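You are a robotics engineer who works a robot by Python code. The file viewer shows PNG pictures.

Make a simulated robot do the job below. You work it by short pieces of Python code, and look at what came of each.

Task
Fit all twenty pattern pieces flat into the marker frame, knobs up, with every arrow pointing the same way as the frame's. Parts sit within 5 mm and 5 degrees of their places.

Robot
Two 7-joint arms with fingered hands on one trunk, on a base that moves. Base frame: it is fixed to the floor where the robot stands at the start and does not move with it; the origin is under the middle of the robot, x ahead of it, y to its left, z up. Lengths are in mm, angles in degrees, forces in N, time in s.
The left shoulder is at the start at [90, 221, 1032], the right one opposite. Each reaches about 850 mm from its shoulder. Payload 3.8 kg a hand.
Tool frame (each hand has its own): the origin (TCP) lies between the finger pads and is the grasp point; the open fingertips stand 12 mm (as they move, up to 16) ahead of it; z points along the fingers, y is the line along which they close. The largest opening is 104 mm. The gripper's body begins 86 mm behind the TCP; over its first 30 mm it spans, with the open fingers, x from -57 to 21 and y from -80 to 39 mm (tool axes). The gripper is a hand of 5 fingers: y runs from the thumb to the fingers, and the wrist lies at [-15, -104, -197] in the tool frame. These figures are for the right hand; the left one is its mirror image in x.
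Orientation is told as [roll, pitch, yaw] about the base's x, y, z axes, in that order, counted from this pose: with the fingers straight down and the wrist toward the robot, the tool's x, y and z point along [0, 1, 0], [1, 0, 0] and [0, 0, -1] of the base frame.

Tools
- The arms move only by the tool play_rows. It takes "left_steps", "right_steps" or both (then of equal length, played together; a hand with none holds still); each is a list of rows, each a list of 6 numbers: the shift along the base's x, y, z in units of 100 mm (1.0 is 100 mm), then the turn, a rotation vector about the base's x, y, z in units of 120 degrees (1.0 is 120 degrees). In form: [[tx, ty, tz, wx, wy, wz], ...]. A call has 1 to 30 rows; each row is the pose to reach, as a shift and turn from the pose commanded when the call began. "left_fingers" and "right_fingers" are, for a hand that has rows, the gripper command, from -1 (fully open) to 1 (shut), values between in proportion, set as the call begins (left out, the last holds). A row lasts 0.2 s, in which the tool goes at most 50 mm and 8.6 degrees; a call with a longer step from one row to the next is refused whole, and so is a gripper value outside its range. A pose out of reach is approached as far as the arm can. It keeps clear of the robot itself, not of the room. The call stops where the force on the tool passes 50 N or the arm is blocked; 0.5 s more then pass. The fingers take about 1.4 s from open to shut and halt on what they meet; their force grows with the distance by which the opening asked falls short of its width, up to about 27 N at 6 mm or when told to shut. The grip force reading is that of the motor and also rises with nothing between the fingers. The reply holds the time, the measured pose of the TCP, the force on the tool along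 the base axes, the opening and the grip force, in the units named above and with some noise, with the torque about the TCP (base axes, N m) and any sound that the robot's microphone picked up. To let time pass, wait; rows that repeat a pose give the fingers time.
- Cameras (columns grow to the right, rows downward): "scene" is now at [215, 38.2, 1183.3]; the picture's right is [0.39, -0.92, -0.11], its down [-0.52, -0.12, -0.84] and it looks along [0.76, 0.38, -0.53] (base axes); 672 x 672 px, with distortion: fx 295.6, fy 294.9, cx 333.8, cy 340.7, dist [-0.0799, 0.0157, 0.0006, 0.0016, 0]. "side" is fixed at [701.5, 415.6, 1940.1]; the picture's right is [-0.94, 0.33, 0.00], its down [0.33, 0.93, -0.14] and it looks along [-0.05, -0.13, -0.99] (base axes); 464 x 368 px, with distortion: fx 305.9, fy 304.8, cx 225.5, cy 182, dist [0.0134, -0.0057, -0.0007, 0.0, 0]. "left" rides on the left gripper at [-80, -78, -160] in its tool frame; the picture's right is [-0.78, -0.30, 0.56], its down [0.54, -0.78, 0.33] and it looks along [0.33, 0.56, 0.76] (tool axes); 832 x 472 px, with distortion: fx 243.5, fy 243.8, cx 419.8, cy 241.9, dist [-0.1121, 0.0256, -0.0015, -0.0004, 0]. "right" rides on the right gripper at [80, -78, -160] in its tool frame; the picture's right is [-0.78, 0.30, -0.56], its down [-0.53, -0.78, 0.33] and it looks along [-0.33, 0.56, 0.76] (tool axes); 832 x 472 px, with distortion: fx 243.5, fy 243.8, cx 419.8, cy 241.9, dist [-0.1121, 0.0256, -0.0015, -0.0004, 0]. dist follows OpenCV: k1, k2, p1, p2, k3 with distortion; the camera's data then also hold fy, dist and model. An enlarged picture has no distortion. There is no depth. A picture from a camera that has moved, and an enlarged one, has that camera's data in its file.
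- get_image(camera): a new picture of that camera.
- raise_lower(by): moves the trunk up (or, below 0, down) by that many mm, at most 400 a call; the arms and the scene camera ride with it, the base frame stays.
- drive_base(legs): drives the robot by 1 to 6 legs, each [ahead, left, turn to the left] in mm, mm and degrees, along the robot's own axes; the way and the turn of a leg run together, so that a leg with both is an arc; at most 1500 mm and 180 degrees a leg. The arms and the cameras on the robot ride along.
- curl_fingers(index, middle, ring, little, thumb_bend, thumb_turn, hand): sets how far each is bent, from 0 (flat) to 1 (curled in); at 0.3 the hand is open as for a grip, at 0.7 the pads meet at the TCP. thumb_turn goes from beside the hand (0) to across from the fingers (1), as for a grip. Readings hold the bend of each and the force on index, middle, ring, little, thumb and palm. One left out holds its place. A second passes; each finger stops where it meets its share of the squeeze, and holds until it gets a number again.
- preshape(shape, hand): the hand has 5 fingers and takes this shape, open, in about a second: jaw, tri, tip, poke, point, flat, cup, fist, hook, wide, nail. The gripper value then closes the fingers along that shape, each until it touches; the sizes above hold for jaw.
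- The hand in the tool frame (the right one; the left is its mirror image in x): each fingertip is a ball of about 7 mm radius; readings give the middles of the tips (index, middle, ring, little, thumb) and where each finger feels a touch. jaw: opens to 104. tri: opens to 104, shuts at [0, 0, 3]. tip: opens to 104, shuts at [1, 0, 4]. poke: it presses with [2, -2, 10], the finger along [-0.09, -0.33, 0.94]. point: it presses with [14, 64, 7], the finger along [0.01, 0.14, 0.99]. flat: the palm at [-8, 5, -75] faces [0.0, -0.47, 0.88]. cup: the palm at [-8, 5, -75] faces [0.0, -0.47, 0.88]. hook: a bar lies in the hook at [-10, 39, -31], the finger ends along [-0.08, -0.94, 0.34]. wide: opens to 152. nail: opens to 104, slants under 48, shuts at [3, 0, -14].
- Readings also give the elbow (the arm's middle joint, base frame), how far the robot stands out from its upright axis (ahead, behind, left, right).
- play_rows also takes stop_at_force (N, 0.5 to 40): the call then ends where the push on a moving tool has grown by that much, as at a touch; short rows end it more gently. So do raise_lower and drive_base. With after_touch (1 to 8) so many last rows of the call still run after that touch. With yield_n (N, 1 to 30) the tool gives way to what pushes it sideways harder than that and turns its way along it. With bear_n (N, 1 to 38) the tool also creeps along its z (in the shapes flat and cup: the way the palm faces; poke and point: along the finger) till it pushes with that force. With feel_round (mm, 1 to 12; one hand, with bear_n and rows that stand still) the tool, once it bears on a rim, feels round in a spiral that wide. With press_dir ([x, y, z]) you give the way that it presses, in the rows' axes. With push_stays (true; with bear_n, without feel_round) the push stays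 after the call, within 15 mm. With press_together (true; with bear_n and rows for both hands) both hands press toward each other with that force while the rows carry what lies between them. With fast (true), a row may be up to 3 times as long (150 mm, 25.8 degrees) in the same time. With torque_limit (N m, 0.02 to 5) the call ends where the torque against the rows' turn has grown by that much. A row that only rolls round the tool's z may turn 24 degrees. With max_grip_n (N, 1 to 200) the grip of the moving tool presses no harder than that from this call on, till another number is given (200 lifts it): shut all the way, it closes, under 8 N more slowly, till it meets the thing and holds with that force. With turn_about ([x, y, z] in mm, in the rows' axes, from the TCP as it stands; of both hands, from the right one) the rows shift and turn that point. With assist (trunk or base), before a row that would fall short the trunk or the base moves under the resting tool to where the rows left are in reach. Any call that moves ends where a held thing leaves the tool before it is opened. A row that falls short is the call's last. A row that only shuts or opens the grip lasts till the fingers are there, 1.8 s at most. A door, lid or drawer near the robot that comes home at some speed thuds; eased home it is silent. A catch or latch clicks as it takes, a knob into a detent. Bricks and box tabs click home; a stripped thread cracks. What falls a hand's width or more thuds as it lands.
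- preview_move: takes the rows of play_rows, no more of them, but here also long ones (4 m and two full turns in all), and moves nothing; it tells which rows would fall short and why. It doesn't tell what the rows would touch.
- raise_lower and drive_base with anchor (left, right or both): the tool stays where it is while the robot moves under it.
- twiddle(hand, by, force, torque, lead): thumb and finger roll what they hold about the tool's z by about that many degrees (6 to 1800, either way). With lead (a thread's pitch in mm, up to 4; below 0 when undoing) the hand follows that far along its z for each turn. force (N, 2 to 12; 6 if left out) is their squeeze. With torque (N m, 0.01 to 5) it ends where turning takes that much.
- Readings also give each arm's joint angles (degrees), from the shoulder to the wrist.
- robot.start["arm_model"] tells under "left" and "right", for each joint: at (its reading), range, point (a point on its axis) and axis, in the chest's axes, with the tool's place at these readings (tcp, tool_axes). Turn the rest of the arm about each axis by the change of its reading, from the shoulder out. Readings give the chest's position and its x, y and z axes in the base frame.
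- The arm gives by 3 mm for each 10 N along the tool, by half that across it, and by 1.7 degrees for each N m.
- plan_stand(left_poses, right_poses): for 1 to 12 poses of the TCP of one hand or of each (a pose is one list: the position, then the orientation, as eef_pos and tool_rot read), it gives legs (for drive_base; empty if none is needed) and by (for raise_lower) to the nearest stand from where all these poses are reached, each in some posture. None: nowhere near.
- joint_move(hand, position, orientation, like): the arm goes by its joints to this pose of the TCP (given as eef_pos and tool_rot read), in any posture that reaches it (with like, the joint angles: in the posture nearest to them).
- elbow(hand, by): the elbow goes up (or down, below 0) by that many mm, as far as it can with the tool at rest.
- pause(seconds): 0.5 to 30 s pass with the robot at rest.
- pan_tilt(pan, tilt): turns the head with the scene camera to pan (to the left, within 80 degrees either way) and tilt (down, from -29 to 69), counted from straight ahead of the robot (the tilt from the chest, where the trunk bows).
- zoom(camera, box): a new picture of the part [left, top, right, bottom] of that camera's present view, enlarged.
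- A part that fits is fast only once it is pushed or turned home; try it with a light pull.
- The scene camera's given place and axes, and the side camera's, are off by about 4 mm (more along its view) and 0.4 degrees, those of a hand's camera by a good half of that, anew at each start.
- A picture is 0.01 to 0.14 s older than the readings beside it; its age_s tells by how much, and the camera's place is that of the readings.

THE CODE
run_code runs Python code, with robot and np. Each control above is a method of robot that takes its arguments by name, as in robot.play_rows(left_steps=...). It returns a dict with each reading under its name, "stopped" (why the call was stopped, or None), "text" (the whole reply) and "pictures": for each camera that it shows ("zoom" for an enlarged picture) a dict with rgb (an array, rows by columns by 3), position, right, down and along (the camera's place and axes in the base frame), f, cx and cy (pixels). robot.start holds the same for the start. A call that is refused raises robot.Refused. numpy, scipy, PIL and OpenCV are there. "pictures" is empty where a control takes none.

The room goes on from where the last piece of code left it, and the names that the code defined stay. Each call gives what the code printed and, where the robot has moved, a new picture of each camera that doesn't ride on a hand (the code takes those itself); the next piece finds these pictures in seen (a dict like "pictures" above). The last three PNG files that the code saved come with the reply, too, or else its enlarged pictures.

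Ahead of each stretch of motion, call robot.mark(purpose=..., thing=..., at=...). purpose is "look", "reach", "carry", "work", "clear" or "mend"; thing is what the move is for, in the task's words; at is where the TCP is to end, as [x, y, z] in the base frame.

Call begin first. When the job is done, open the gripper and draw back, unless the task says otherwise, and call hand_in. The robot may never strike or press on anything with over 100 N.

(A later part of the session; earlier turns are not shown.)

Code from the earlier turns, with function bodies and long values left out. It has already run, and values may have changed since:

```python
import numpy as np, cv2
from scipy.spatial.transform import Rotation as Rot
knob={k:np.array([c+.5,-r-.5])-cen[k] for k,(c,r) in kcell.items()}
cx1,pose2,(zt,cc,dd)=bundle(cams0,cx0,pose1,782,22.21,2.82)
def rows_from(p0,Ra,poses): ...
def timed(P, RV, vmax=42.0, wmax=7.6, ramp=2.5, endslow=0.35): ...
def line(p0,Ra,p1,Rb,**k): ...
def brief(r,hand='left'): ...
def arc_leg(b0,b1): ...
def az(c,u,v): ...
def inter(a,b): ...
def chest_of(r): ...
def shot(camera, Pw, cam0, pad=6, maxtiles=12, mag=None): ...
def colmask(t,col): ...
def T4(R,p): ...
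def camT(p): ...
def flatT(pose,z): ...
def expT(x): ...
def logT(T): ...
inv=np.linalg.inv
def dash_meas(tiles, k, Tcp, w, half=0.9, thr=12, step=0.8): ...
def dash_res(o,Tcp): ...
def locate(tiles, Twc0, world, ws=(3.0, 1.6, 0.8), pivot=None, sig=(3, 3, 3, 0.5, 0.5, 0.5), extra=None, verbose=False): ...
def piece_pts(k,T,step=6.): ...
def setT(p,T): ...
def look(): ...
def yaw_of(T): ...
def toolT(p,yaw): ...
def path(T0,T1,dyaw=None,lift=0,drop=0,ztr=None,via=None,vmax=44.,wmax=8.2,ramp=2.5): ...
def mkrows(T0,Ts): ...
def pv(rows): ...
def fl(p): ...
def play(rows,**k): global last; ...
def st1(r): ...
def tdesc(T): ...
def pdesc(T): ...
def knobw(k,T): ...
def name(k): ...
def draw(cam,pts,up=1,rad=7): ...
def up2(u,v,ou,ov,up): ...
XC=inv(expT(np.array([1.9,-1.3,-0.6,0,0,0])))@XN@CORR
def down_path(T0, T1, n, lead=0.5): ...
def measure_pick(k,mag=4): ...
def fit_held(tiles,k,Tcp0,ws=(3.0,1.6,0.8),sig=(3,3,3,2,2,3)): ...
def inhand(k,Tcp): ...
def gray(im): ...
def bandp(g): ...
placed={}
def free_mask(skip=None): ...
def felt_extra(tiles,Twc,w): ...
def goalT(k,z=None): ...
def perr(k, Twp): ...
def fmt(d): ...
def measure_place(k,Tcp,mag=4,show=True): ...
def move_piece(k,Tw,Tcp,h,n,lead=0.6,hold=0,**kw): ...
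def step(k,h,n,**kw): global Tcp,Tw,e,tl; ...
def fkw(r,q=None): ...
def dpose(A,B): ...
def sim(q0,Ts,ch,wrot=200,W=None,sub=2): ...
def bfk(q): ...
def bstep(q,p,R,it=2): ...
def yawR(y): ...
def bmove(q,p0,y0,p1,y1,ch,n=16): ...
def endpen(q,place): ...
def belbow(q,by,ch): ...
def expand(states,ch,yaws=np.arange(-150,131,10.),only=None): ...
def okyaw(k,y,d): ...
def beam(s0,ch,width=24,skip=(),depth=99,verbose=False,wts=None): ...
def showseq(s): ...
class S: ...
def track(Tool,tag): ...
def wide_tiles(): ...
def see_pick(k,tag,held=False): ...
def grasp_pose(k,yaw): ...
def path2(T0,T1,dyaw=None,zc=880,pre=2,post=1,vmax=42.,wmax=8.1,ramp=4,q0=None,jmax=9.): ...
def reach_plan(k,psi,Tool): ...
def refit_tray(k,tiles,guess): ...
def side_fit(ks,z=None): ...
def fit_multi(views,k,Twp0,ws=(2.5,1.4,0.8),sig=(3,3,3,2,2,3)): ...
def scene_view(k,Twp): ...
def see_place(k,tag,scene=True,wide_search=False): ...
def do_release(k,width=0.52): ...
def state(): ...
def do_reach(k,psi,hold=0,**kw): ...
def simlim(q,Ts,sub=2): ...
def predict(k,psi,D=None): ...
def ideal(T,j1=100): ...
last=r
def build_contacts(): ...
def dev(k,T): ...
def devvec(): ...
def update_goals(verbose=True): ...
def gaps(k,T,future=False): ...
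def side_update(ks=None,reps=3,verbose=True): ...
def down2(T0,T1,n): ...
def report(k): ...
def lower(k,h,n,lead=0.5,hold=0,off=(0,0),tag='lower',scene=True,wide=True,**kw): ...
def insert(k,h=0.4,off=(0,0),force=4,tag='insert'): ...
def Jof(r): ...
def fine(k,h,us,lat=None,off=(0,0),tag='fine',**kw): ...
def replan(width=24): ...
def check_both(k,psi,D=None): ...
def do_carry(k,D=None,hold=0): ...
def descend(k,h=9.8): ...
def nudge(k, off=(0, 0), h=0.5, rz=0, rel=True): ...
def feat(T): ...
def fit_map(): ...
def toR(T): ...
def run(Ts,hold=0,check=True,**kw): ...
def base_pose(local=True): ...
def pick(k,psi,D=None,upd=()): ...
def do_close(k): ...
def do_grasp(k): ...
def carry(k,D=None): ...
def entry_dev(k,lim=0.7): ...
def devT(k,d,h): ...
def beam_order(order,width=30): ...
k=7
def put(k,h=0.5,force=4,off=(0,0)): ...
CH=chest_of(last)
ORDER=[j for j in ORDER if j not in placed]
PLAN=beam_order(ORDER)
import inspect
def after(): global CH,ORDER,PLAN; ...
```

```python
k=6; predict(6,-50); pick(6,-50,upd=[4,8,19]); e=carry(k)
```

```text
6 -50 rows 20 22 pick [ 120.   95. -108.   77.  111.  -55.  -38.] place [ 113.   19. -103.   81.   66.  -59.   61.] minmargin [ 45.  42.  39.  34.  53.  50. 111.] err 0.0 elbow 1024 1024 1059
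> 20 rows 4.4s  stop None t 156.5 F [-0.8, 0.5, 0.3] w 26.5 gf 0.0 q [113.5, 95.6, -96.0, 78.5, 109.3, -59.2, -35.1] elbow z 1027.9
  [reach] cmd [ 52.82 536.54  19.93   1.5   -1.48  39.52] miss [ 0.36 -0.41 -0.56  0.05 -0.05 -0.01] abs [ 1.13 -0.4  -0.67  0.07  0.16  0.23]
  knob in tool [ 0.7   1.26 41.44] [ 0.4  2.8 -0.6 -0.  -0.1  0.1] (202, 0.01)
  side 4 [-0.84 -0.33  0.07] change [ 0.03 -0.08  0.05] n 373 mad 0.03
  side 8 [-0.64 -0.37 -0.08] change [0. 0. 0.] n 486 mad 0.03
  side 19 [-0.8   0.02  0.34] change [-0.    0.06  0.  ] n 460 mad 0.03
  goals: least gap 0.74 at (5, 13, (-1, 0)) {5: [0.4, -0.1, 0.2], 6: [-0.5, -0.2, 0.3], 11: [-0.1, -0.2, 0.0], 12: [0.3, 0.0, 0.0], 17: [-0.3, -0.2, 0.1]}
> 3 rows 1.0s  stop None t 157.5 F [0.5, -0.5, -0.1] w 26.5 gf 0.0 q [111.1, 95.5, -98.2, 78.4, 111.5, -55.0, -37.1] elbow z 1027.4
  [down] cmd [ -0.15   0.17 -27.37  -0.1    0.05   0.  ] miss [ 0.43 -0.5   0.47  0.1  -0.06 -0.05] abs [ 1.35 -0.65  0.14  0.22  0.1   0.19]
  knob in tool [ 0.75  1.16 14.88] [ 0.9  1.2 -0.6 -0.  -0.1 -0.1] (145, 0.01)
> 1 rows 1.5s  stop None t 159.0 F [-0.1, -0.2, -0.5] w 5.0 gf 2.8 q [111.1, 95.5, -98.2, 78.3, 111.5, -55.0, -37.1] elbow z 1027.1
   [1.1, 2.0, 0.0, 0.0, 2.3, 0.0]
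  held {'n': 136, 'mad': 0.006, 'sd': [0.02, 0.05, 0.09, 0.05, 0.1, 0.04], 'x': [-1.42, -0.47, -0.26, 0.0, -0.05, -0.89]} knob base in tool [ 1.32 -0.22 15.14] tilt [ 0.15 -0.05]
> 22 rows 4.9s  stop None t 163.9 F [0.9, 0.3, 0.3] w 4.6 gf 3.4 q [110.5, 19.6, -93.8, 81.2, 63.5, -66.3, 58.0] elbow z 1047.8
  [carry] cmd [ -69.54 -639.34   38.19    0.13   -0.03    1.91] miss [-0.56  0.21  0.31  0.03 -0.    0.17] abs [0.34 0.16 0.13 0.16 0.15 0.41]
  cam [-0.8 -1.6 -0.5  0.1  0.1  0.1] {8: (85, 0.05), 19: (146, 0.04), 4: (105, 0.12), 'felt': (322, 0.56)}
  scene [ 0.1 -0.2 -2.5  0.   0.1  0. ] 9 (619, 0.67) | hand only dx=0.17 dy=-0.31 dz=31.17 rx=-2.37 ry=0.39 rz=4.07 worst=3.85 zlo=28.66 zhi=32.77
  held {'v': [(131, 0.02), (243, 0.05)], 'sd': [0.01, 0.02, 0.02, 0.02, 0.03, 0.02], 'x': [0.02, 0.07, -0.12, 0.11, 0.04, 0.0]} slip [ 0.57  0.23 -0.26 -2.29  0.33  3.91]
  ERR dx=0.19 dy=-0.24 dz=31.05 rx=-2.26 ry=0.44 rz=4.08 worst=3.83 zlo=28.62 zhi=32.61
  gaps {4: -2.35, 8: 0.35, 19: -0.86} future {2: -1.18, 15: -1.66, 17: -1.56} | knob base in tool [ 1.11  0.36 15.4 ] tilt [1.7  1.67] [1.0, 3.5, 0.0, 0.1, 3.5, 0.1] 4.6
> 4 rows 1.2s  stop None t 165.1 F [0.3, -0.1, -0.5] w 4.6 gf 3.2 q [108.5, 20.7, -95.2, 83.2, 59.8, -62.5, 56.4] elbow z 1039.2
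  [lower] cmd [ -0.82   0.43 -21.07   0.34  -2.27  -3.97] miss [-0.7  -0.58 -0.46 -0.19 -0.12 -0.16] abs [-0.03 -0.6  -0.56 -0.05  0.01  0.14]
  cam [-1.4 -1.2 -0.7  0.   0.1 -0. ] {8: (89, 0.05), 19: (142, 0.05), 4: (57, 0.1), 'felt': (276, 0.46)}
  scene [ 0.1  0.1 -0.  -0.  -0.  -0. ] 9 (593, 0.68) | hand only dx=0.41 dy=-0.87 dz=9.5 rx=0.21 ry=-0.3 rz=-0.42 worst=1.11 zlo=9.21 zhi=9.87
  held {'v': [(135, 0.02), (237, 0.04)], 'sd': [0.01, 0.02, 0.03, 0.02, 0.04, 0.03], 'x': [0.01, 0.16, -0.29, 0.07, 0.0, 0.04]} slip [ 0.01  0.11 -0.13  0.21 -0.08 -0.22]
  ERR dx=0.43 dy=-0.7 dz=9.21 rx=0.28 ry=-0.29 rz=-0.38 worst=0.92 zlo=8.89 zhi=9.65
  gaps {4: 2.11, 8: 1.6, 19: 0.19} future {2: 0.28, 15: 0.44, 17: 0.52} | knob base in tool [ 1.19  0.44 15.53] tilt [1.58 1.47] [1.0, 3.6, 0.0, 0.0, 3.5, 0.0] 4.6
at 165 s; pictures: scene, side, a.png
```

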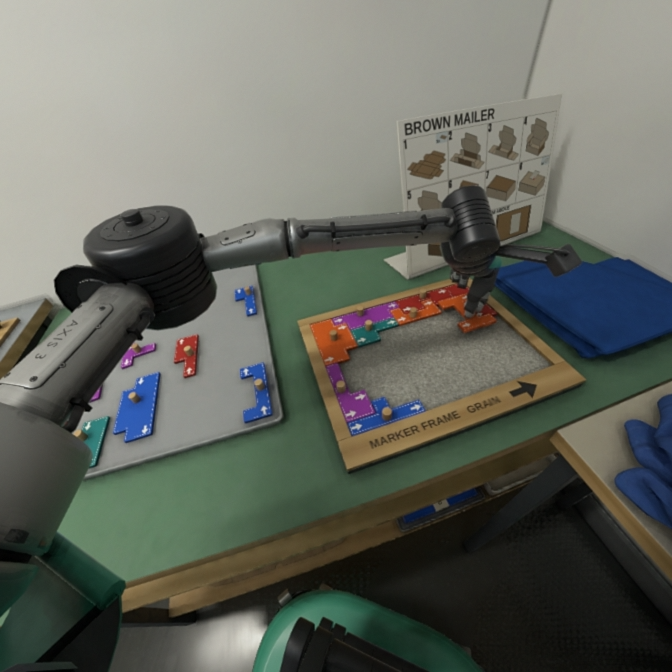

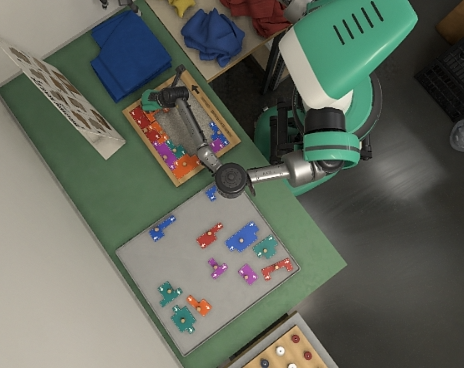

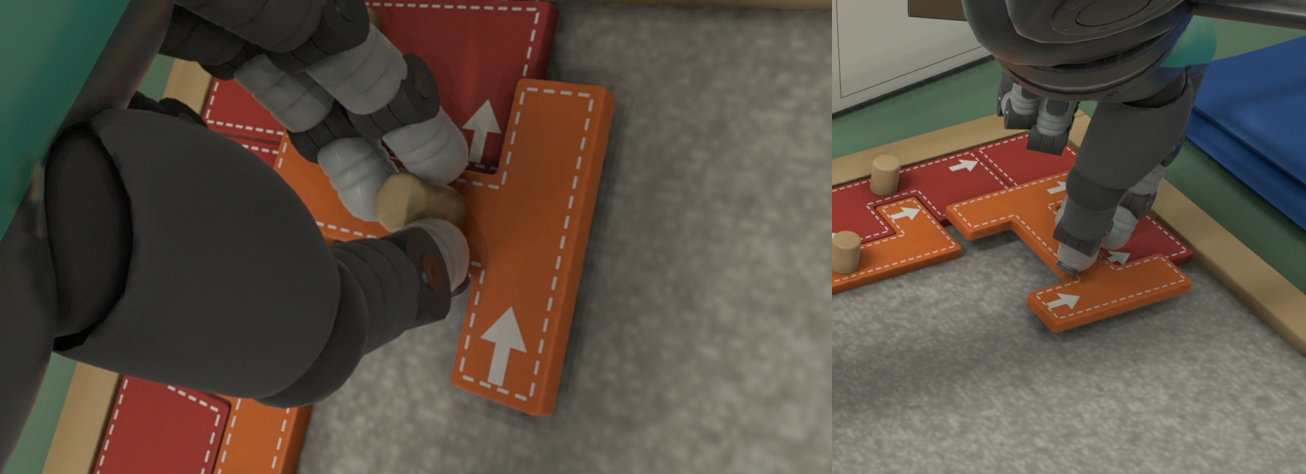

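```python
e=put(k)
```

```text
entry [-0.77 -0.45  0.28] min gap 0.91 goal [-0.45 -0.15  0.26]
> 6 rows 1.5s  stop None t 166.6 F [0.4, 0.3, -0.8] w 4.6 gf 3.1 q [107.7, 20.4, -95.4, 82.6, 59.4, -62.3, 56.7] elbow z 1034.3
  [insert] cmd [ 0.27  0.22 -8.99  0.08  0.28  0.29] miss [-0.31 -0.14  0.27  0.08 -0.02 -0.1 ] abs [ 0.04 -0.41 -0.01  0.15  0.06  0.14]
  cam [-0.5 -0.  -0.   0.   0.   0.1] {8: (87, 0.04), 19: (165, 0.06), 4: (41, 0.09), 'felt': (265, 0.47)}
  scene [ 0.  0. -0. -0.  0.  0.] 9 (576, 0.68) | hand only dx=0.02 dy=-0.48 dz=1.05 rx=-0.02 ry=0.08 rz=-0.13 worst=0.56 zlo=0.99 zhi=1.11
  held {'v': [(132, 0.02), (237, 0.04)], 'sd': [0.01, 0.02, 0.02, 0.02, 0.04, 0.03], 'x': [0.0, -0.01, 0.02, 0.05, -0.04, 0.01]} slip [-0.01 -0.18  0.31 -0.01 -0.03 -0.03]
  ERR dx=0.02 dy=-0.5 dz=1.07 rx=0.03 ry=0.04 rz=-0.12 worst=0.57 zlo=1.03 zhi=1.13
  gaps {4: 1.54, 8: 1.38, 19: 0.61} future {2: 0.59, 15: 0.55, 17: 0.65} | knob base in tool [ 1.06  0.33 15.22] tilt [1.6  1.46] [1.1, 3.4, 0.1, 0.0, 3.6, 0.1] 4.6
at 167 s; pictures: scene, side, a.png
```

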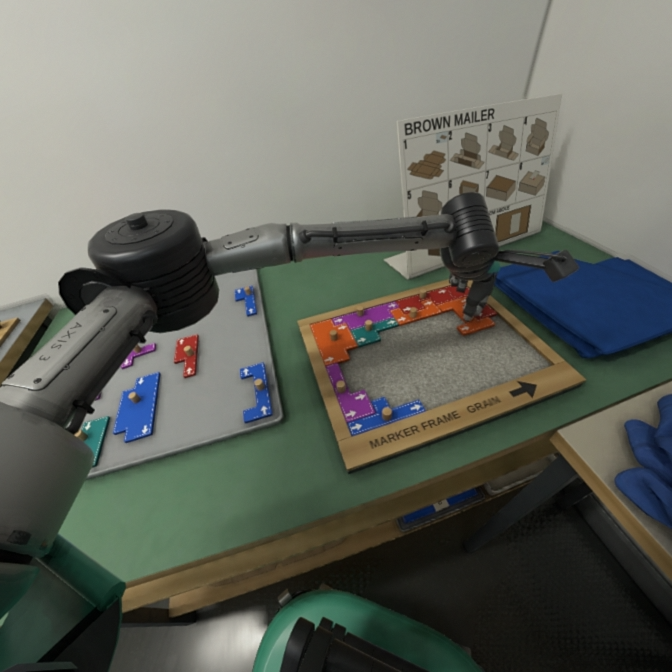

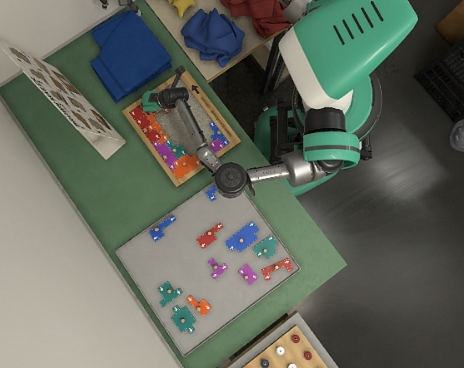

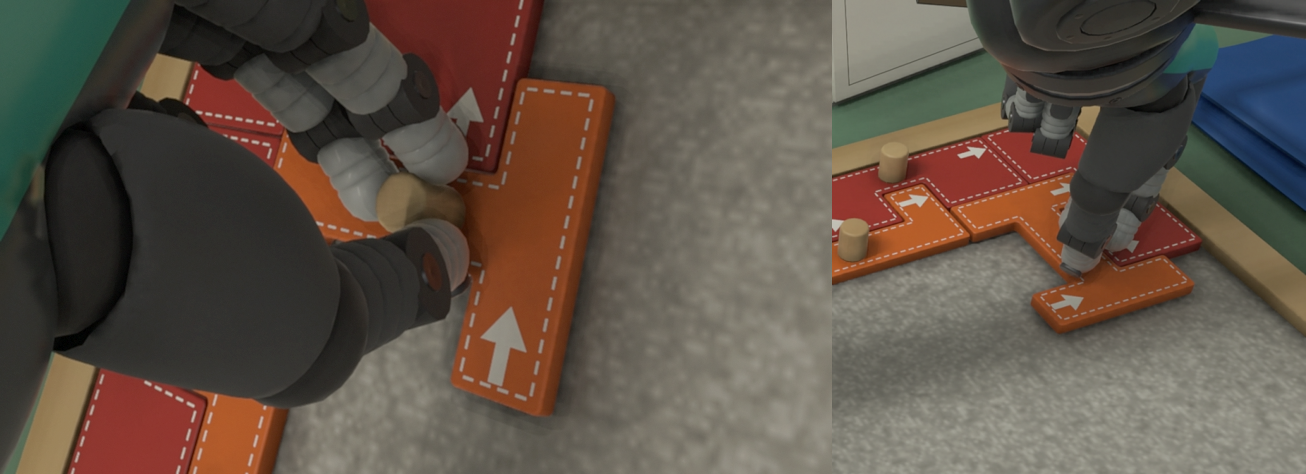

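```python
e=nudge(k,off=(0,0.3),h=0.4)
def knobs_near():
    for j in placed:
        p=(inv(S.Tool)@np.r_[knobw(j,placed[j]),1])[:3]
        if np.hypot(*p[:2])<75: print('  knob',j,'in tool',p.round(1))
knobs_near(); print(last['left_fingertips'])
```

```text
> 3 rows 1.0s  stop None t 167.6 F [1.0, 0.0, -0.3] w 4.6 gf 3.6 q [109.4, 20.5, -97.0, 82.7, 60.7, -61.5, 57.1] elbow z 1038.5
  [nudge] cmd [ 0.76  0.26 -0.67 -0.05  0.02  0.12] miss [ 1.05  0.26 -0.66  0.14  0.11 -0.11] abs [ 1.09 -0.15 -0.67  0.28  0.17  0.03]
  cam [ 0.8 -1.5 -0.5  0.1  0.1  0. ] {8: (82, 0.09), 19: (173, 0.17), 4: (43, 0.04), 'felt': (261, 0.57)}
  scene [ 0.3 -0.2 -5.6  0.1  0.3 -0. ] 9 (573, 0.68) | hand only dx=-0.06 dy=1.21 dz=-0.07 rx=-0.13 ry=0.04 rz=-0.06 worst=1.24 zlo=-0.23 zhi=0.03
  held {'v': [(132, 0.02), (239, 0.04)], 'sd': [0.01, 0.02, 0.02, 0.02, 0.04, 0.03], 'x': [-0.01, -0.02, 0.09, 0.13, -0.09, 0.0]} slip [-0.09 -0.18  0.28  0.06 -0.21  0.05]
  ERR dx=-0.07 dy=1.19 dz=0.02 rx=-0.0 ry=-0.05 rz=-0.06 worst=1.22 zlo=-0.02 zhi=0.05
  gaps {4: 1.37, 8: -0.33, 19: 0.0} future {2: 1.47, 15: 2.2, 17: 0.05} | knob base in tool [ 0.99  0.16 14.93] tilt [1.68 1.25] [1.1, 3.5, 0.1, 0.0, 3.4, 0.1] 4.6
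  knob 19 in tool [ 7.9 61.4 16.5]
[[-9.1, 7.8, 3.4], [7.7, 7.9, 4.1], [25.3, -4.7, -63.0], [37.1, -6.3, -68.8], [0.1, -12.3, 2.8]]
at 168 s; pictures: scene, side, a.png
```

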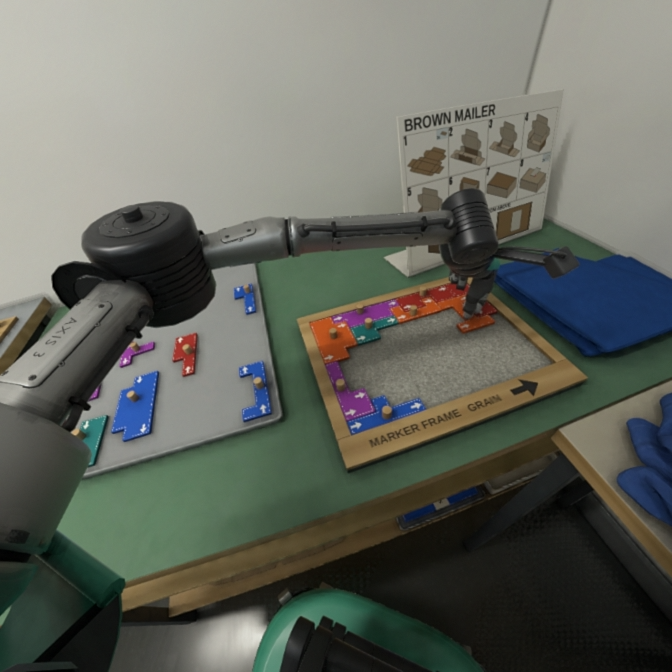

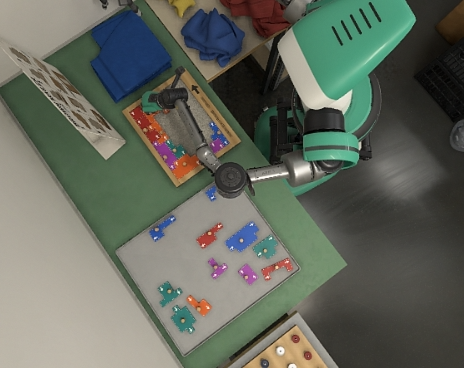

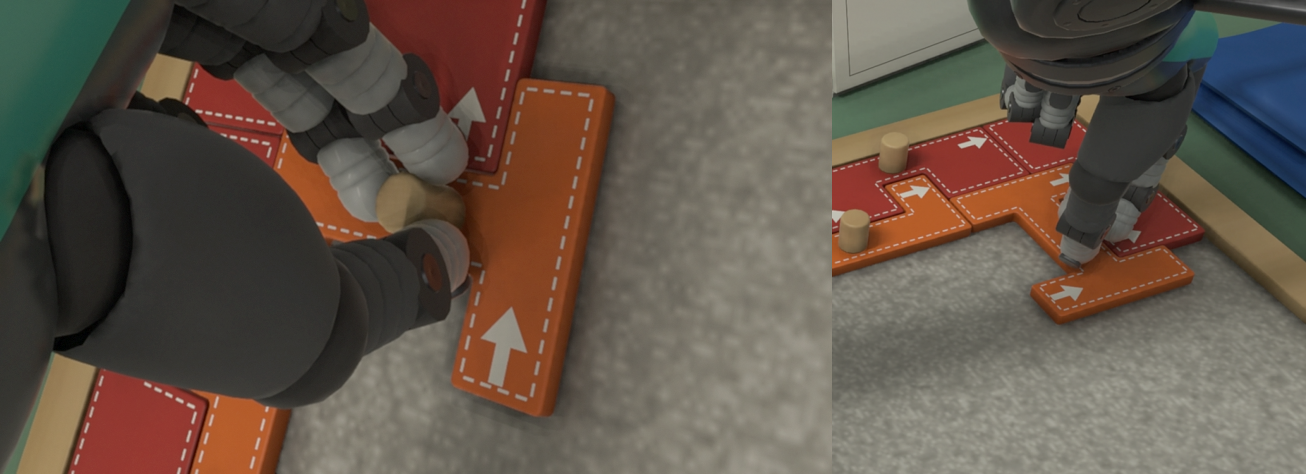

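```python
e=nudge(k,off=(0,0.1),h=0.4)
```

```text
> 3 rows 0.6s  stop None t 168.2 F [0.3, 0.4, 0.6] w 4.6 gf 3.1 q [109.4, 20.5, -97.0, 82.9, 60.6, -61.6, 57.2] elbow z 1040.0
  [nudge] cmd [-1.02 -0.4   0.38  0.05  0.01  0.06] miss [ 0.15  0.29 -0.23 -0.07 -0.01 -0.06] abs [ 1.24  0.14 -0.89  0.22  0.16 -0.03]
  cam [-1.2 -1.  -0.5  0.1  0.1  0.1] {8: (79, 0.09), 19: (173, 0.18), 4: (44, 0.05), 'felt': (264, 0.63)}
  scene [-0.2  0.1  0.4 -0.   0.  -0. ] 9 (573, 0.64) | hand only dx=-0.14 dy=0.4 dz=-0.02 rx=-0.09 ry=0.07 rz=-0.39 worst=0.62 zlo=-0.15 zhi=0.07
  held {'v': [(133, 0.01), (241, 0.03)], 'sd': [0.01, 0.02, 0.02, 0.02, 0.04, 0.03], 'x': [-0.0, 0.0, 0.05, 0.14, -0.07, -0.0]} slip [ 0.07  0.07 -0.14  0.05  0.06 -0.34]
  ERR dx=-0.15 dy=0.4 dz=0.03 rx=0.05 ry=-0.01 rz=-0.39 worst=0.63 zlo=0.0 zhi=0.08
  gaps {4: 1.54, 8: 0.48, 19: 0.76} future {2: 1.37, 15: 1.55, 17: 0.69} | knob base in tool [ 1.    0.25 15.07] tilt [1.6  1.27] [1.1, 3.3, 0.0, 0.0, 3.5, 0.0] 4.6
at 168 s; pictures: scene, side, a.png
```

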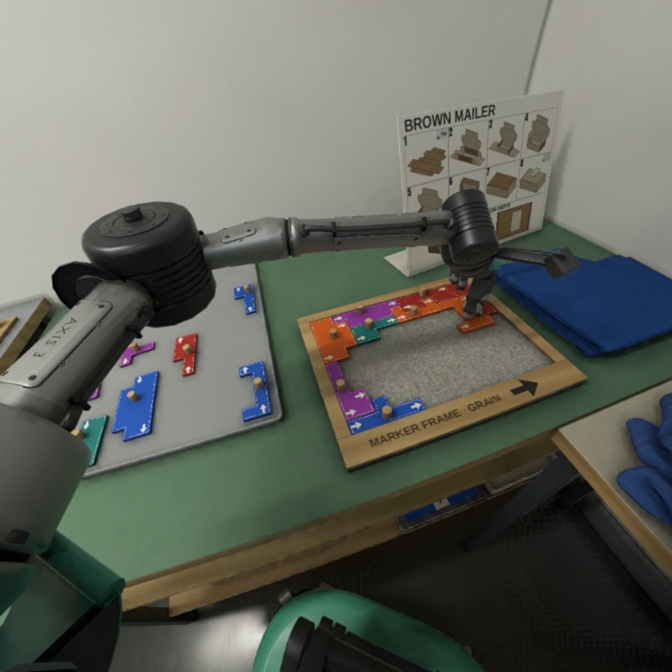

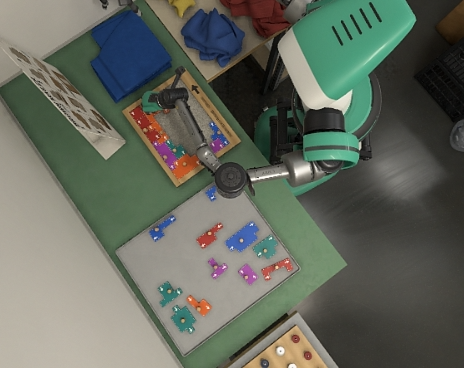

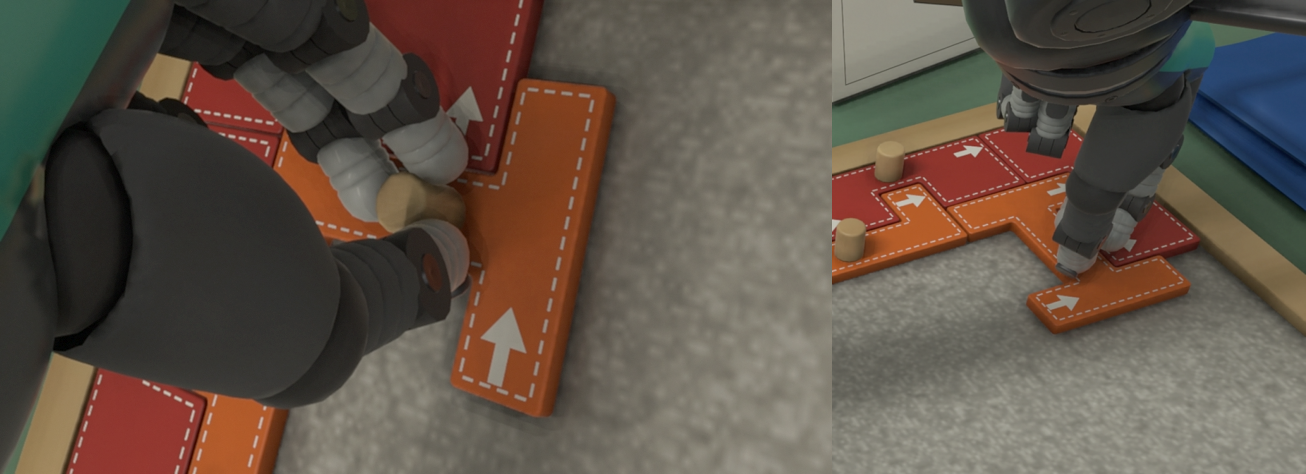

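```python
e=do_release(k,0.52); after()
```

```text
> 1 rows 1.7s  stop None t 169.9 F [0.7, 0.3, 0.6] w 23.9 gf 0.1 q [109.4, 20.5, -97.0, 83.0, 60.5, -61.6, 57.4] elbow z 1038.3
  [release] cmd [0. 0. 0. 0. 0. 0.] miss [-0.75 -0.22 -0.44  0.   -0.01 -0.01] abs [ 0.49 -0.08 -1.34  0.22  0.15 -0.04]
  cam [-0.4 -2.  -2.   0.1  0.1  0. ] {8: (78, 0.12), 19: (206, 0.18), 4: (27, 0.04), 'felt': (258, 0.62)}
  scene [-0.   0.   0.1 -0.  -0.  -0. ] 9 (574, 0.64) | hand only dx=-0.11 dy=0.0 dz=-0.06 rx=-0.17 ry=0.09 rz=-0.49 worst=0.4 zlo=-0.28 zhi=0.09
  held {'v': [(148, 0.01), (226, 0.04)], 'sd': [0.01, 0.02, 0.02, 0.02, 0.04, 0.03], 'x': [-0.01, 0.01, 0.05, 0.12, -0.07, -0.01]} slip [ 0.04  0.39  0.39 -0.1   0.03 -0.1 ]
  ERR dx=-0.12 dy=0.01 dz=-0.02 rx=-0.05 ry=0.02 rz=-0.5 worst=0.41 zlo=-0.08 zhi=0.02
  goals: least gap 0.74 at (5, 13, (-1, 0)) {5: [0.5, -0.1, 0.2], 11: [-0.2, -0.2, 0.0], 12: [0.3, 0.1, 0.0], 17: [-0.4, -0.1, 0.0]}
total 46.1
 9 psi   10 D  -89 c   1.4 pen   0.0 [ 111.   64. -101.   86.   57.  -72.   76.] [109.  54. -97. 109.  79. -49.  18.] [1036. 1034.]
16 psi -160 D  103 c   9.1 pen   4.7 [  93.  117.  -88.   93.  116. -111. -145.] [ 86.  59. -72. 125.  55. -70.  48.] [1056.  976.]
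 1 psi   10 D -181 c   4.6 pen   1.8 [ 87.  75. -66.  43.  72. -54.  18.] [ 89.  40. -70.  90. 114. -95. -82.] [1006.  966.]
11 psi -120 D   86 c   3.0 pen   0.0 [  81.   85.  -66.   58.  124.  -99. -108.] [ 90.  36. -75. 106.  43. -86.  70.] [1017.  963.]
17 psi -160 D   91 c   4.7 pen   0.3 [  84.  115.  -81.  102.  123. -104. -135.] [ 93.  35. -76.  95.  62. -64.  30.] [1070.  974.]
15 psi -160 D   89 c   4.0 pen   0.2 [  78.  100.  -70.   96.  124. -103. -125.] [ 91.  38. -76. 109.  57. -68.  39.] [1050.  967.]
 5 psi   30 D -192 c   2.9 pen   0.0 [ 85.  91. -73.  74.  60. -63.  60.] [ 93.  36. -76.  93. 114. -83. -69.] [1028.  976.]
12 psi -100 D  -89 c   1.9 pen   0.0 [ 86.  97. -76.  94. 128. -70. -74.] [ 95.  17. -77.  74. 114. -99. -92.] [1039.  979.]
20 psi  -80 D  -89 c   4.5 pen   1.9 [ 85. 103. -76. 134.  97. -45. -15.] [ 98.  -3. -75.  43. 110. -92. -86.] [1049.  993.]
 2 psi   50 D -179 c   6.7 pen   2.5 [ 96.  63. -78.  51.  48. -81.  79.] [ 97.   6. -73.  47. 102. -73. -57.] [1007.  988.]
14 psi -120 D   -6 c   3.3 pen   0.0 [  79.  103.  -77.   69.  133.  -97. -118.] [ 93.  15. -72.  70.  95. -69. -40.] [1053.  968.]
at 170 s; pictures: scene, side, a.png
```

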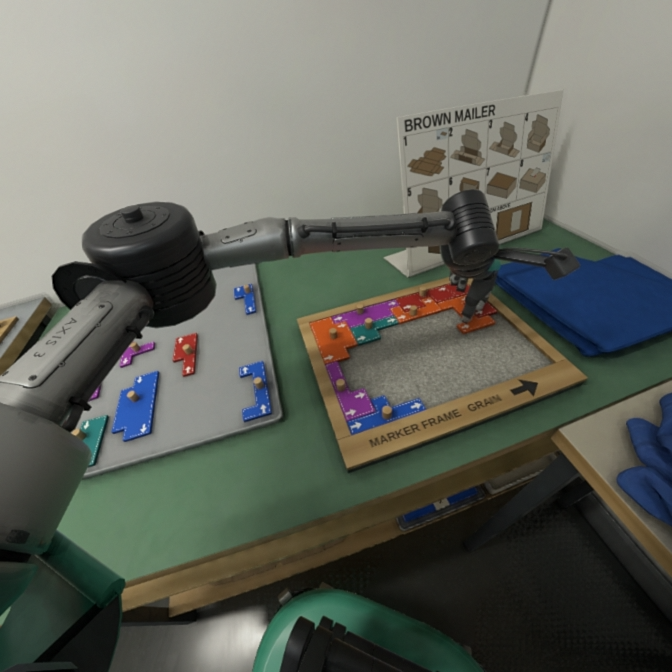

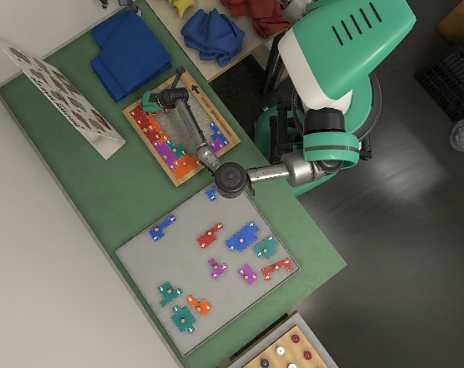

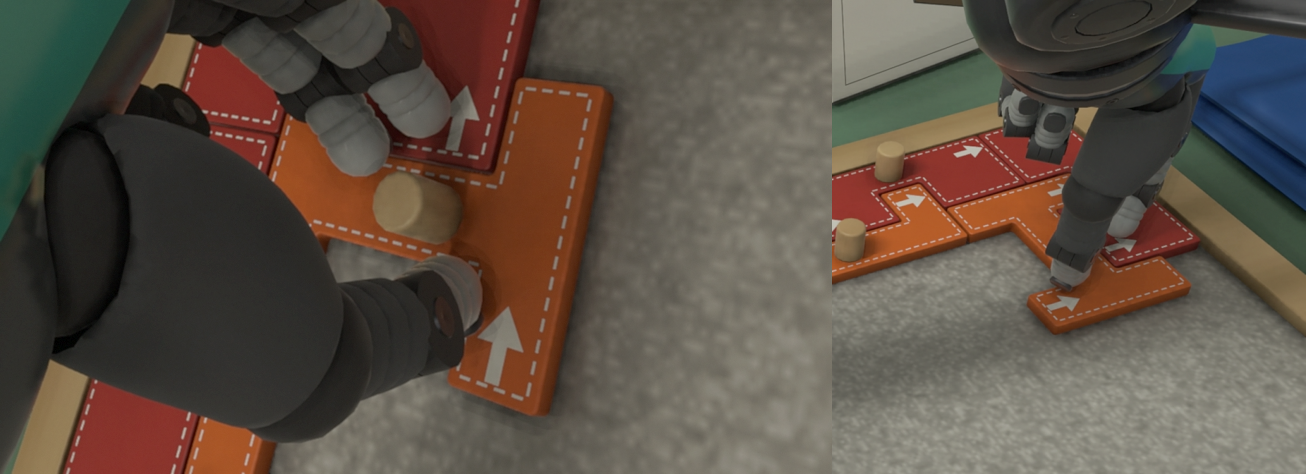

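```python
k=9; predict(9,10); pick(9,10,upd=[6,19,8,4]); e=carry(k)
```

```text
9 10 rows 18 18 pick [ 112.   65. -101.   86.   56.  -72.   77.] place [109.  54. -97. 110.  79. -50.  18.] minmargin [51. 43. 46. 33. 81. 35. 95.] err 0.0 elbow 1036 1034 1034
> 18 rows 4.0s  stop None t 173.9 F [0.2, -0.1, -0.7] w 24.7 gf 0.1 q [113.5, 65.4, -98.5, 86.9, 57.9, -75.6, 74.1] elbow z 1044.0
  [reach] cmd [149.11 441.97  19.76  -1.62   1.59  61.66] miss [ 0.03  0.73 -0.23 -0.25  0.09 -0.01] abs [ 0.72  0.63 -0.56 -0.22  0.29  0.14]
  knob in tool [ 0.09  1.59 41.76] [ 0.3  0.5 -0.4  0.1 -0.1  0. ] (261, 0.01)
  side 6 [-0.48 -0.19 -0.22] change [-0.01 -0.05  0.03] n 474 mad 0.03
  side 19 [-0.85  0.4   0.21] change [-0.05  0.38 -0.13] n 447 mad 0.03
  side 8 [-0.72  0.15  0.3 ] change [-0.08  0.53  0.38] n 486 mad 0.04
  side 4 [-0.87 -0.32  0.05] change [-0.04  0.01 -0.02] n 371 mad 0.04
  goals: least gap 0.74 at (5, 13, (-1, 0)) {5: [0.5, -0.1, 0.2], 11: [-0.2, -0.2, 0.0], 12: [0.3, 0.1, 0.0], 17: [-0.4, -0.2, -0.0]}
> 3 rows 0.9s  stop None t 174.8 F [0.6, 0.2, 0.4] w 24.7 gf 0.0 q [110.5, 65.1, -99.0, 86.7, 56.3, -72.9, 76.2] elbow z 1034.9
  [down] cmd [ -0.04  -0.24 -27.48  -0.02   0.04   0.  ] miss [-0.14 -0.51  0.14 -0.24  0.04 -0.06] abs [ 0.59 -0.36 -0.3  -0.2   0.2   0.08]
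  knob in tool [ 1.05  2.19 14.54] [-0.2  0.6  0.5 -0.  -0.1 -0.1] (197, 0.01)
> 1 rows 1.4s  stop None t 176.2 F [-0.8, -0.1, 0.7] w 1.6 gf 3.6 q [110.5, 65.1, -99.0, 86.7, 56.3, -72.9, 76.1] elbow z 1034.4
   [1.5, 3.8, 0.0, 0.1, 5.0, 0.1]
  held {'n': 171, 'mad': 0.008, 'sd': [0.06, 0.1, 0.2, 0.13, 0.2, 0.12], 'x': [-1.16, 0.47, 0.83, -0.04, -0.12, -0.24]} knob base in tool [ 1.71  1.15 13.7 ] tilt [-0.13 -0.25]
> 18 rows 4.1s  stop None t 180.3 F [0.6, -0.9, -0.4] w 1.2 gf 3.8 q [111.3, 54.1, -93.6, 109.7, 82.5, -54.0, 17.7] elbow z 1041.9
  [carry] cmd [-193.6  -292.72   36.86   -0.09    0.43  -88.98] miss [ 0.16  0.54 -1.44  0.12  0.31  0.17] abs [ 0.85  0.35 -1.83  0.22  0.17  0.29]
  cam [-0.4  0.8 -1.2  0.1  0.1  0. ] {10: (388, 0.07), 13: (208, 0.06), 18: (126, 0.02), 8: (68, 0.06), 19: (86, 0.1), 3: (274, 0.15), 7: (228, 0.03), 4: (45, 0.05), 6: (129, 0.1), 'felt': (521, 0.62)}
  scene [-0.1  0.1  0.2  0.1  0.   0. ] 10 (540, 0.65) | hand only dx=-2.42 dy=14.33 dz=1.87 rx=18.45 ry=-2.12 rz=0.9 worst=15.42 zlo=-4.49 zhi=13.58
  held {'v': [(198, 0.02), (13, 0.05)], 'sd': [0.04, 0.09, 0.49, 0.35, 0.37, 0.09], 'x': [0.43, -0.93, 5.69, -5.22, -1.0, -0.18]} slip [ -1.51  11.51 -22.52  13.51  -3.19   0.64]
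  ERR dx=-2.14 dy=11.66 dz=6.98 rx=13.25 ry=-3.03 rz=0.45 worst=12.21 zlo=0.36 zhi=16.32
  gaps {10: -9.35, 18: -10.55} future {11: 3.19, 16: 9} | knob base in tool [13.35  1.96 36.19] tilt [-12.7   -5.82] [1.8, 4.1, 0.1, 0.0, 4.7, 0.0] 1.2
Traceback (most recent call last):
  File "code112", line 1, in <module>
    k=9; predict(9,10); pick(9,10,upd=[6,19,8,4]); e=carry(k)
                                                     ~~~~~^^^
  File "code90", line 5, in carry
    e=do_carry(k,D); assert e['worst']<8 and e['zlo']>22
                            ^^^^^^^^^^^^^^^^^^^^^^^^^^^^
AssertionError
at 180 s; pictures: scene, side, a.png
```

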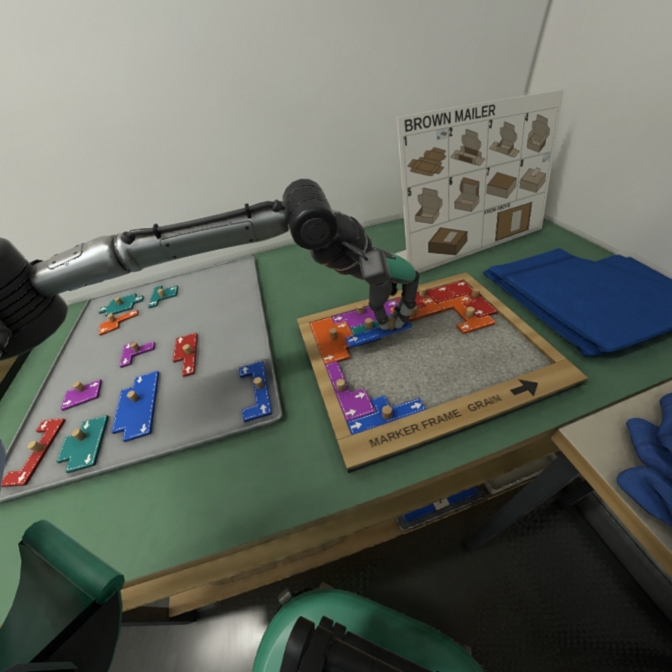

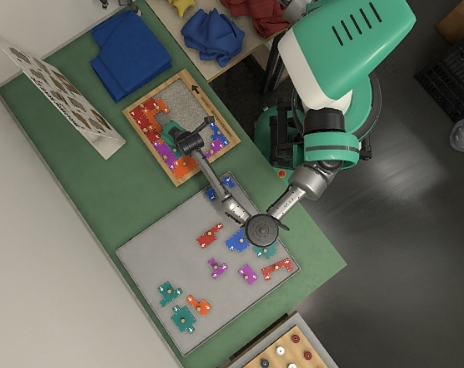

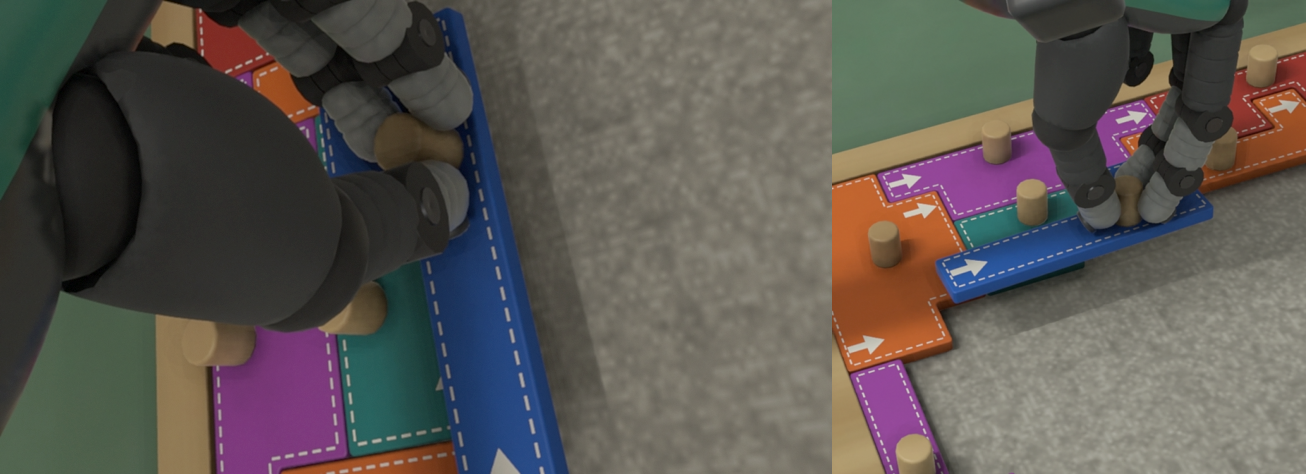

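```python
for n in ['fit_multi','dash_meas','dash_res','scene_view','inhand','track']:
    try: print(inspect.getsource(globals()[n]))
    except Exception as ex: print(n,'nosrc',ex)
print(S.__dict__.keys()); print(inv(XC@S.Tcp).round(2)); print(knob[k],cc)
```

```text
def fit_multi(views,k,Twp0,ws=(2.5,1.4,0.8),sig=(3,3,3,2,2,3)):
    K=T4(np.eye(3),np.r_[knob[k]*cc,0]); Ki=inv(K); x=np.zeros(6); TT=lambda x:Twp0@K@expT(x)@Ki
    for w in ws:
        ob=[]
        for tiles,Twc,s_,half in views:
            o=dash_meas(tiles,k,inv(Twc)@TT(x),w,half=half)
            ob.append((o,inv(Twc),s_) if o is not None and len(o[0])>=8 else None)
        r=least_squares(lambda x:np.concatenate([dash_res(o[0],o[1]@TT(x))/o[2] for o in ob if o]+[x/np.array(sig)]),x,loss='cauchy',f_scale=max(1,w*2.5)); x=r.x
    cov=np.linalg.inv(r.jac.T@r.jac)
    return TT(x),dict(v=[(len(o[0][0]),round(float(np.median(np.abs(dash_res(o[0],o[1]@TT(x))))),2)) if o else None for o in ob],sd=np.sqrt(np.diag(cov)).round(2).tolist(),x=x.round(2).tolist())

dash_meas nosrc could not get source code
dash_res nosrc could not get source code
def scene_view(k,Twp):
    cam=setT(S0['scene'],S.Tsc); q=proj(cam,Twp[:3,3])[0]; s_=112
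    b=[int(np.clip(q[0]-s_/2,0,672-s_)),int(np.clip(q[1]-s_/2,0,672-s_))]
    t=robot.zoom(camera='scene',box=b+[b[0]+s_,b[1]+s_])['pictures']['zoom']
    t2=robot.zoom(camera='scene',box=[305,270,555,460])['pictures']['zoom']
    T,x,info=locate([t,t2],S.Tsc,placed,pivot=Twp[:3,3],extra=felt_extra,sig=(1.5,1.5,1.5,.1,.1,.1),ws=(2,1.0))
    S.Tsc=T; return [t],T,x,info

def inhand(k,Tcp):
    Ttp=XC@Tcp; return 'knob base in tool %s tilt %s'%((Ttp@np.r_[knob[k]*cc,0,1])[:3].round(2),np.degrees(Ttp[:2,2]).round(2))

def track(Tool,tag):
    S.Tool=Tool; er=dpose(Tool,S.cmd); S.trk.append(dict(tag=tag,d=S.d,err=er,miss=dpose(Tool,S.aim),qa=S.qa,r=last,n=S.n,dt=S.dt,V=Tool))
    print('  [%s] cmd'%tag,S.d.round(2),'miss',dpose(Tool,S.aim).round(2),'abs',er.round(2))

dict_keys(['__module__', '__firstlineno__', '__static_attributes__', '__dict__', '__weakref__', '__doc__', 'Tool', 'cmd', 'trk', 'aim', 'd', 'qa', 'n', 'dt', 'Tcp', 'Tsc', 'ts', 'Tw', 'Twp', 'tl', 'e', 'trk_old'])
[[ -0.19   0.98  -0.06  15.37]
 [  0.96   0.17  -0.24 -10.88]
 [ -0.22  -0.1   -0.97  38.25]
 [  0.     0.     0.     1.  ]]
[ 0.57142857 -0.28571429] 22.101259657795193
at 180 s; pictures: none, as the robot has not moved
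```

```python
def refit_held(k,Rtp0=None,kb=(1.2,1.6,14.6),grid=None):
    # level piece as the starting guess, knob at its usual seat; both cameras together
    Tool=S.Tw@inv(XC); Kp=np.r_[knob[k]*cc,0]; res=[]
    R0=goalT(k)[:3,:3]; kw=(Tool@np.r_[kb,1])[:3]
    tl=S.tl[:-len(wide_tiles())] if False else S.tl
    for rx,ry,rz in (grid or [(a,b,c) for a in (-8,0,8) for b in (-6,0,6) for c in (-5,0,5)]):
        R=R0@Rot.from_euler('xyz',[rx,ry,rz],degrees=True).as_matrix(); T0=T4(R,kw-R@Kp)
        try: T,inf=fit_multi([(tl,S.Tw,0.08,0.9),(S.ts,S.Tsc,0.12,1.1)],k,T0,ws=(4,3,2,1.4,0.8),sig=(1.5,1.5,1.5,4,4,4))
        except Exception as ex: continue
        sc=sum(v[0]/(1+(v[1]/0.06)**2) for v in inf['v'] if v); res.append((sc,T,inf,(rx,ry,rz)))
    res.sort(key=lambda r:-r[0])
    for r in res[:4]: print('%.0f'%r[0],r[3],r[2]['v'],fmt(perr(k,r[1])),inhand(k,inv(S.Tw)@r[1]))
    return res[0][1]
Tn=refit_held(k)
```

```text
377 (-8, -6, -5) [(281, 0.01), (130, 0.03)] dx=0.14 dy=-0.04 dz=28.9 rx=-3.73 ry=-0.48 rz=1.74 worst=2.42 zlo=26.65 zhi=29.89 knob base in tool [ 1.3   1.75 14.35] tilt [ 3.4  -0.37]
377 (-8, -6, 0) [(281, 0.01), (130, 0.03)] dx=0.14 dy=-0.04 dz=28.9 rx=-3.73 ry=-0.48 rz=1.74 worst=2.42 zlo=26.65 zhi=29.89 knob base in tool [ 1.3   1.75 14.35] tilt [ 3.4  -0.36]
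377 (-8, -6, 5) [(281, 0.01), (130, 0.03)] dx=0.14 dy=-0.04 dz=28.9 rx=-3.73 ry=-0.48 rz=1.74 worst=2.42 zlo=26.65 zhi=29.89 knob base in tool [ 1.3   1.75 14.35] tilt [ 3.4  -0.36]
377 (-8, 0, -5) [(281, 0.01), (130, 0.03)] dx=0.14 dy=-0.04 dz=28.9 rx=-3.73 ry=-0.48 rz=1.74 worst=2.42 zlo=26.65 zhi=29.89 knob base in tool [ 1.3   1.75 14.35] tilt [ 3.4  -0.36]
at 180 s; pictures: none, as the robot has not moved
```

```python
def adopt(k,Tn):
    S.Twp=Tn; S.Tcp=inv(S.Tw)@Tn; S.e=perr(k,Tn); print('  ERR',fmt(S.e)); return S.e
_see_place0=see_place
def see_place(k,tag,scene=True,wide_search=False):
    kb0=(XC@S.Tcp@np.r_[knob[k]*cc,0,1])[:3]
    e=_see_place0(k,tag,scene,wide_search)
    kb=(XC@S.Tcp@np.r_[knob[k]*cc,0,1])[:3]
    if tag!='release' and np.linalg.norm(kb-kb0)>2.5:
        print('  fit doubtful, searching anew'); e=adopt(k,refit_held(k,kb=kb0))
    return e
e=adopt(k,Tn); e=descend(k)
```

```text
ERR dx=0.14 dy=-0.04 dz=28.9 rx=-3.73 ry=-0.48 rz=1.74 worst=2.42 zlo=26.65 zhi=29.89
> 4 rows 1.1s  stop None t 181.4 F [0.4, -0.4, -0.9] w 1.2 gf 4.1 q [110.0, 53.6, -95.1, 111.2, 76.5, -52.9, 18.5] elbow z 1037.0
  [lower] cmd [ -0.72   0.13 -20.1    1.64  -3.38  -1.62] miss [ 0.33 -0.52  0.36  0.26 -0.16 -0.01] abs [ 1.06 -0.48 -0.58  0.41 -0.02  0.19]
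  cam [-1.6  0.7 -1.  -0.   0.  -0. ] {10: (376, 0.07), 13: (182, 0.07), 18: (144, 0.02), 8: (28, 0.06), 19: (74, 0.1), 3: (266, 0.14), 7: (206, 0.03), 4: (69, 0.07), 6: (133, 0.09), 'felt': (499, 0.6)}
  scene [-0.  -0.1 -0.1 -0.   0.  -0. ] 10 (517, 0.65) | hand only dx=0.59 dy=0.09 dz=10.36 rx=-0.46 ry=0.64 rz=0.91 worst=1.13 zlo=9.73 zhi=11.3
  held {'v': [(174, 0.01), (134, 0.02)], 'sd': [0.02, 0.05, 0.07, 0.05, 0.08, 0.06], 'x': [-0.0, 0.12, -0.18, 0.08, -0.07, -0.04]} slip [ 0.05 -0.01  0.01 -0.61  0.36  0.88]
  ERR dx=0.59 dy=0.21 dz=10.17 rx=-0.38 ry=0.56 rz=0.87 worst=0.96 zlo=9.63 zhi=11.01
  gaps {10: 1.45, 18: 0.48} future {11: 0.32, 16: 0.17} | knob base in tool [ 1.28  1.79 14.33] tilt [3.95 0.08] [1.7, 4.1, 0.0, 0.1, 4.6, 0.1] 1.2
at 181 s; pictures: scene, side, a.png
```

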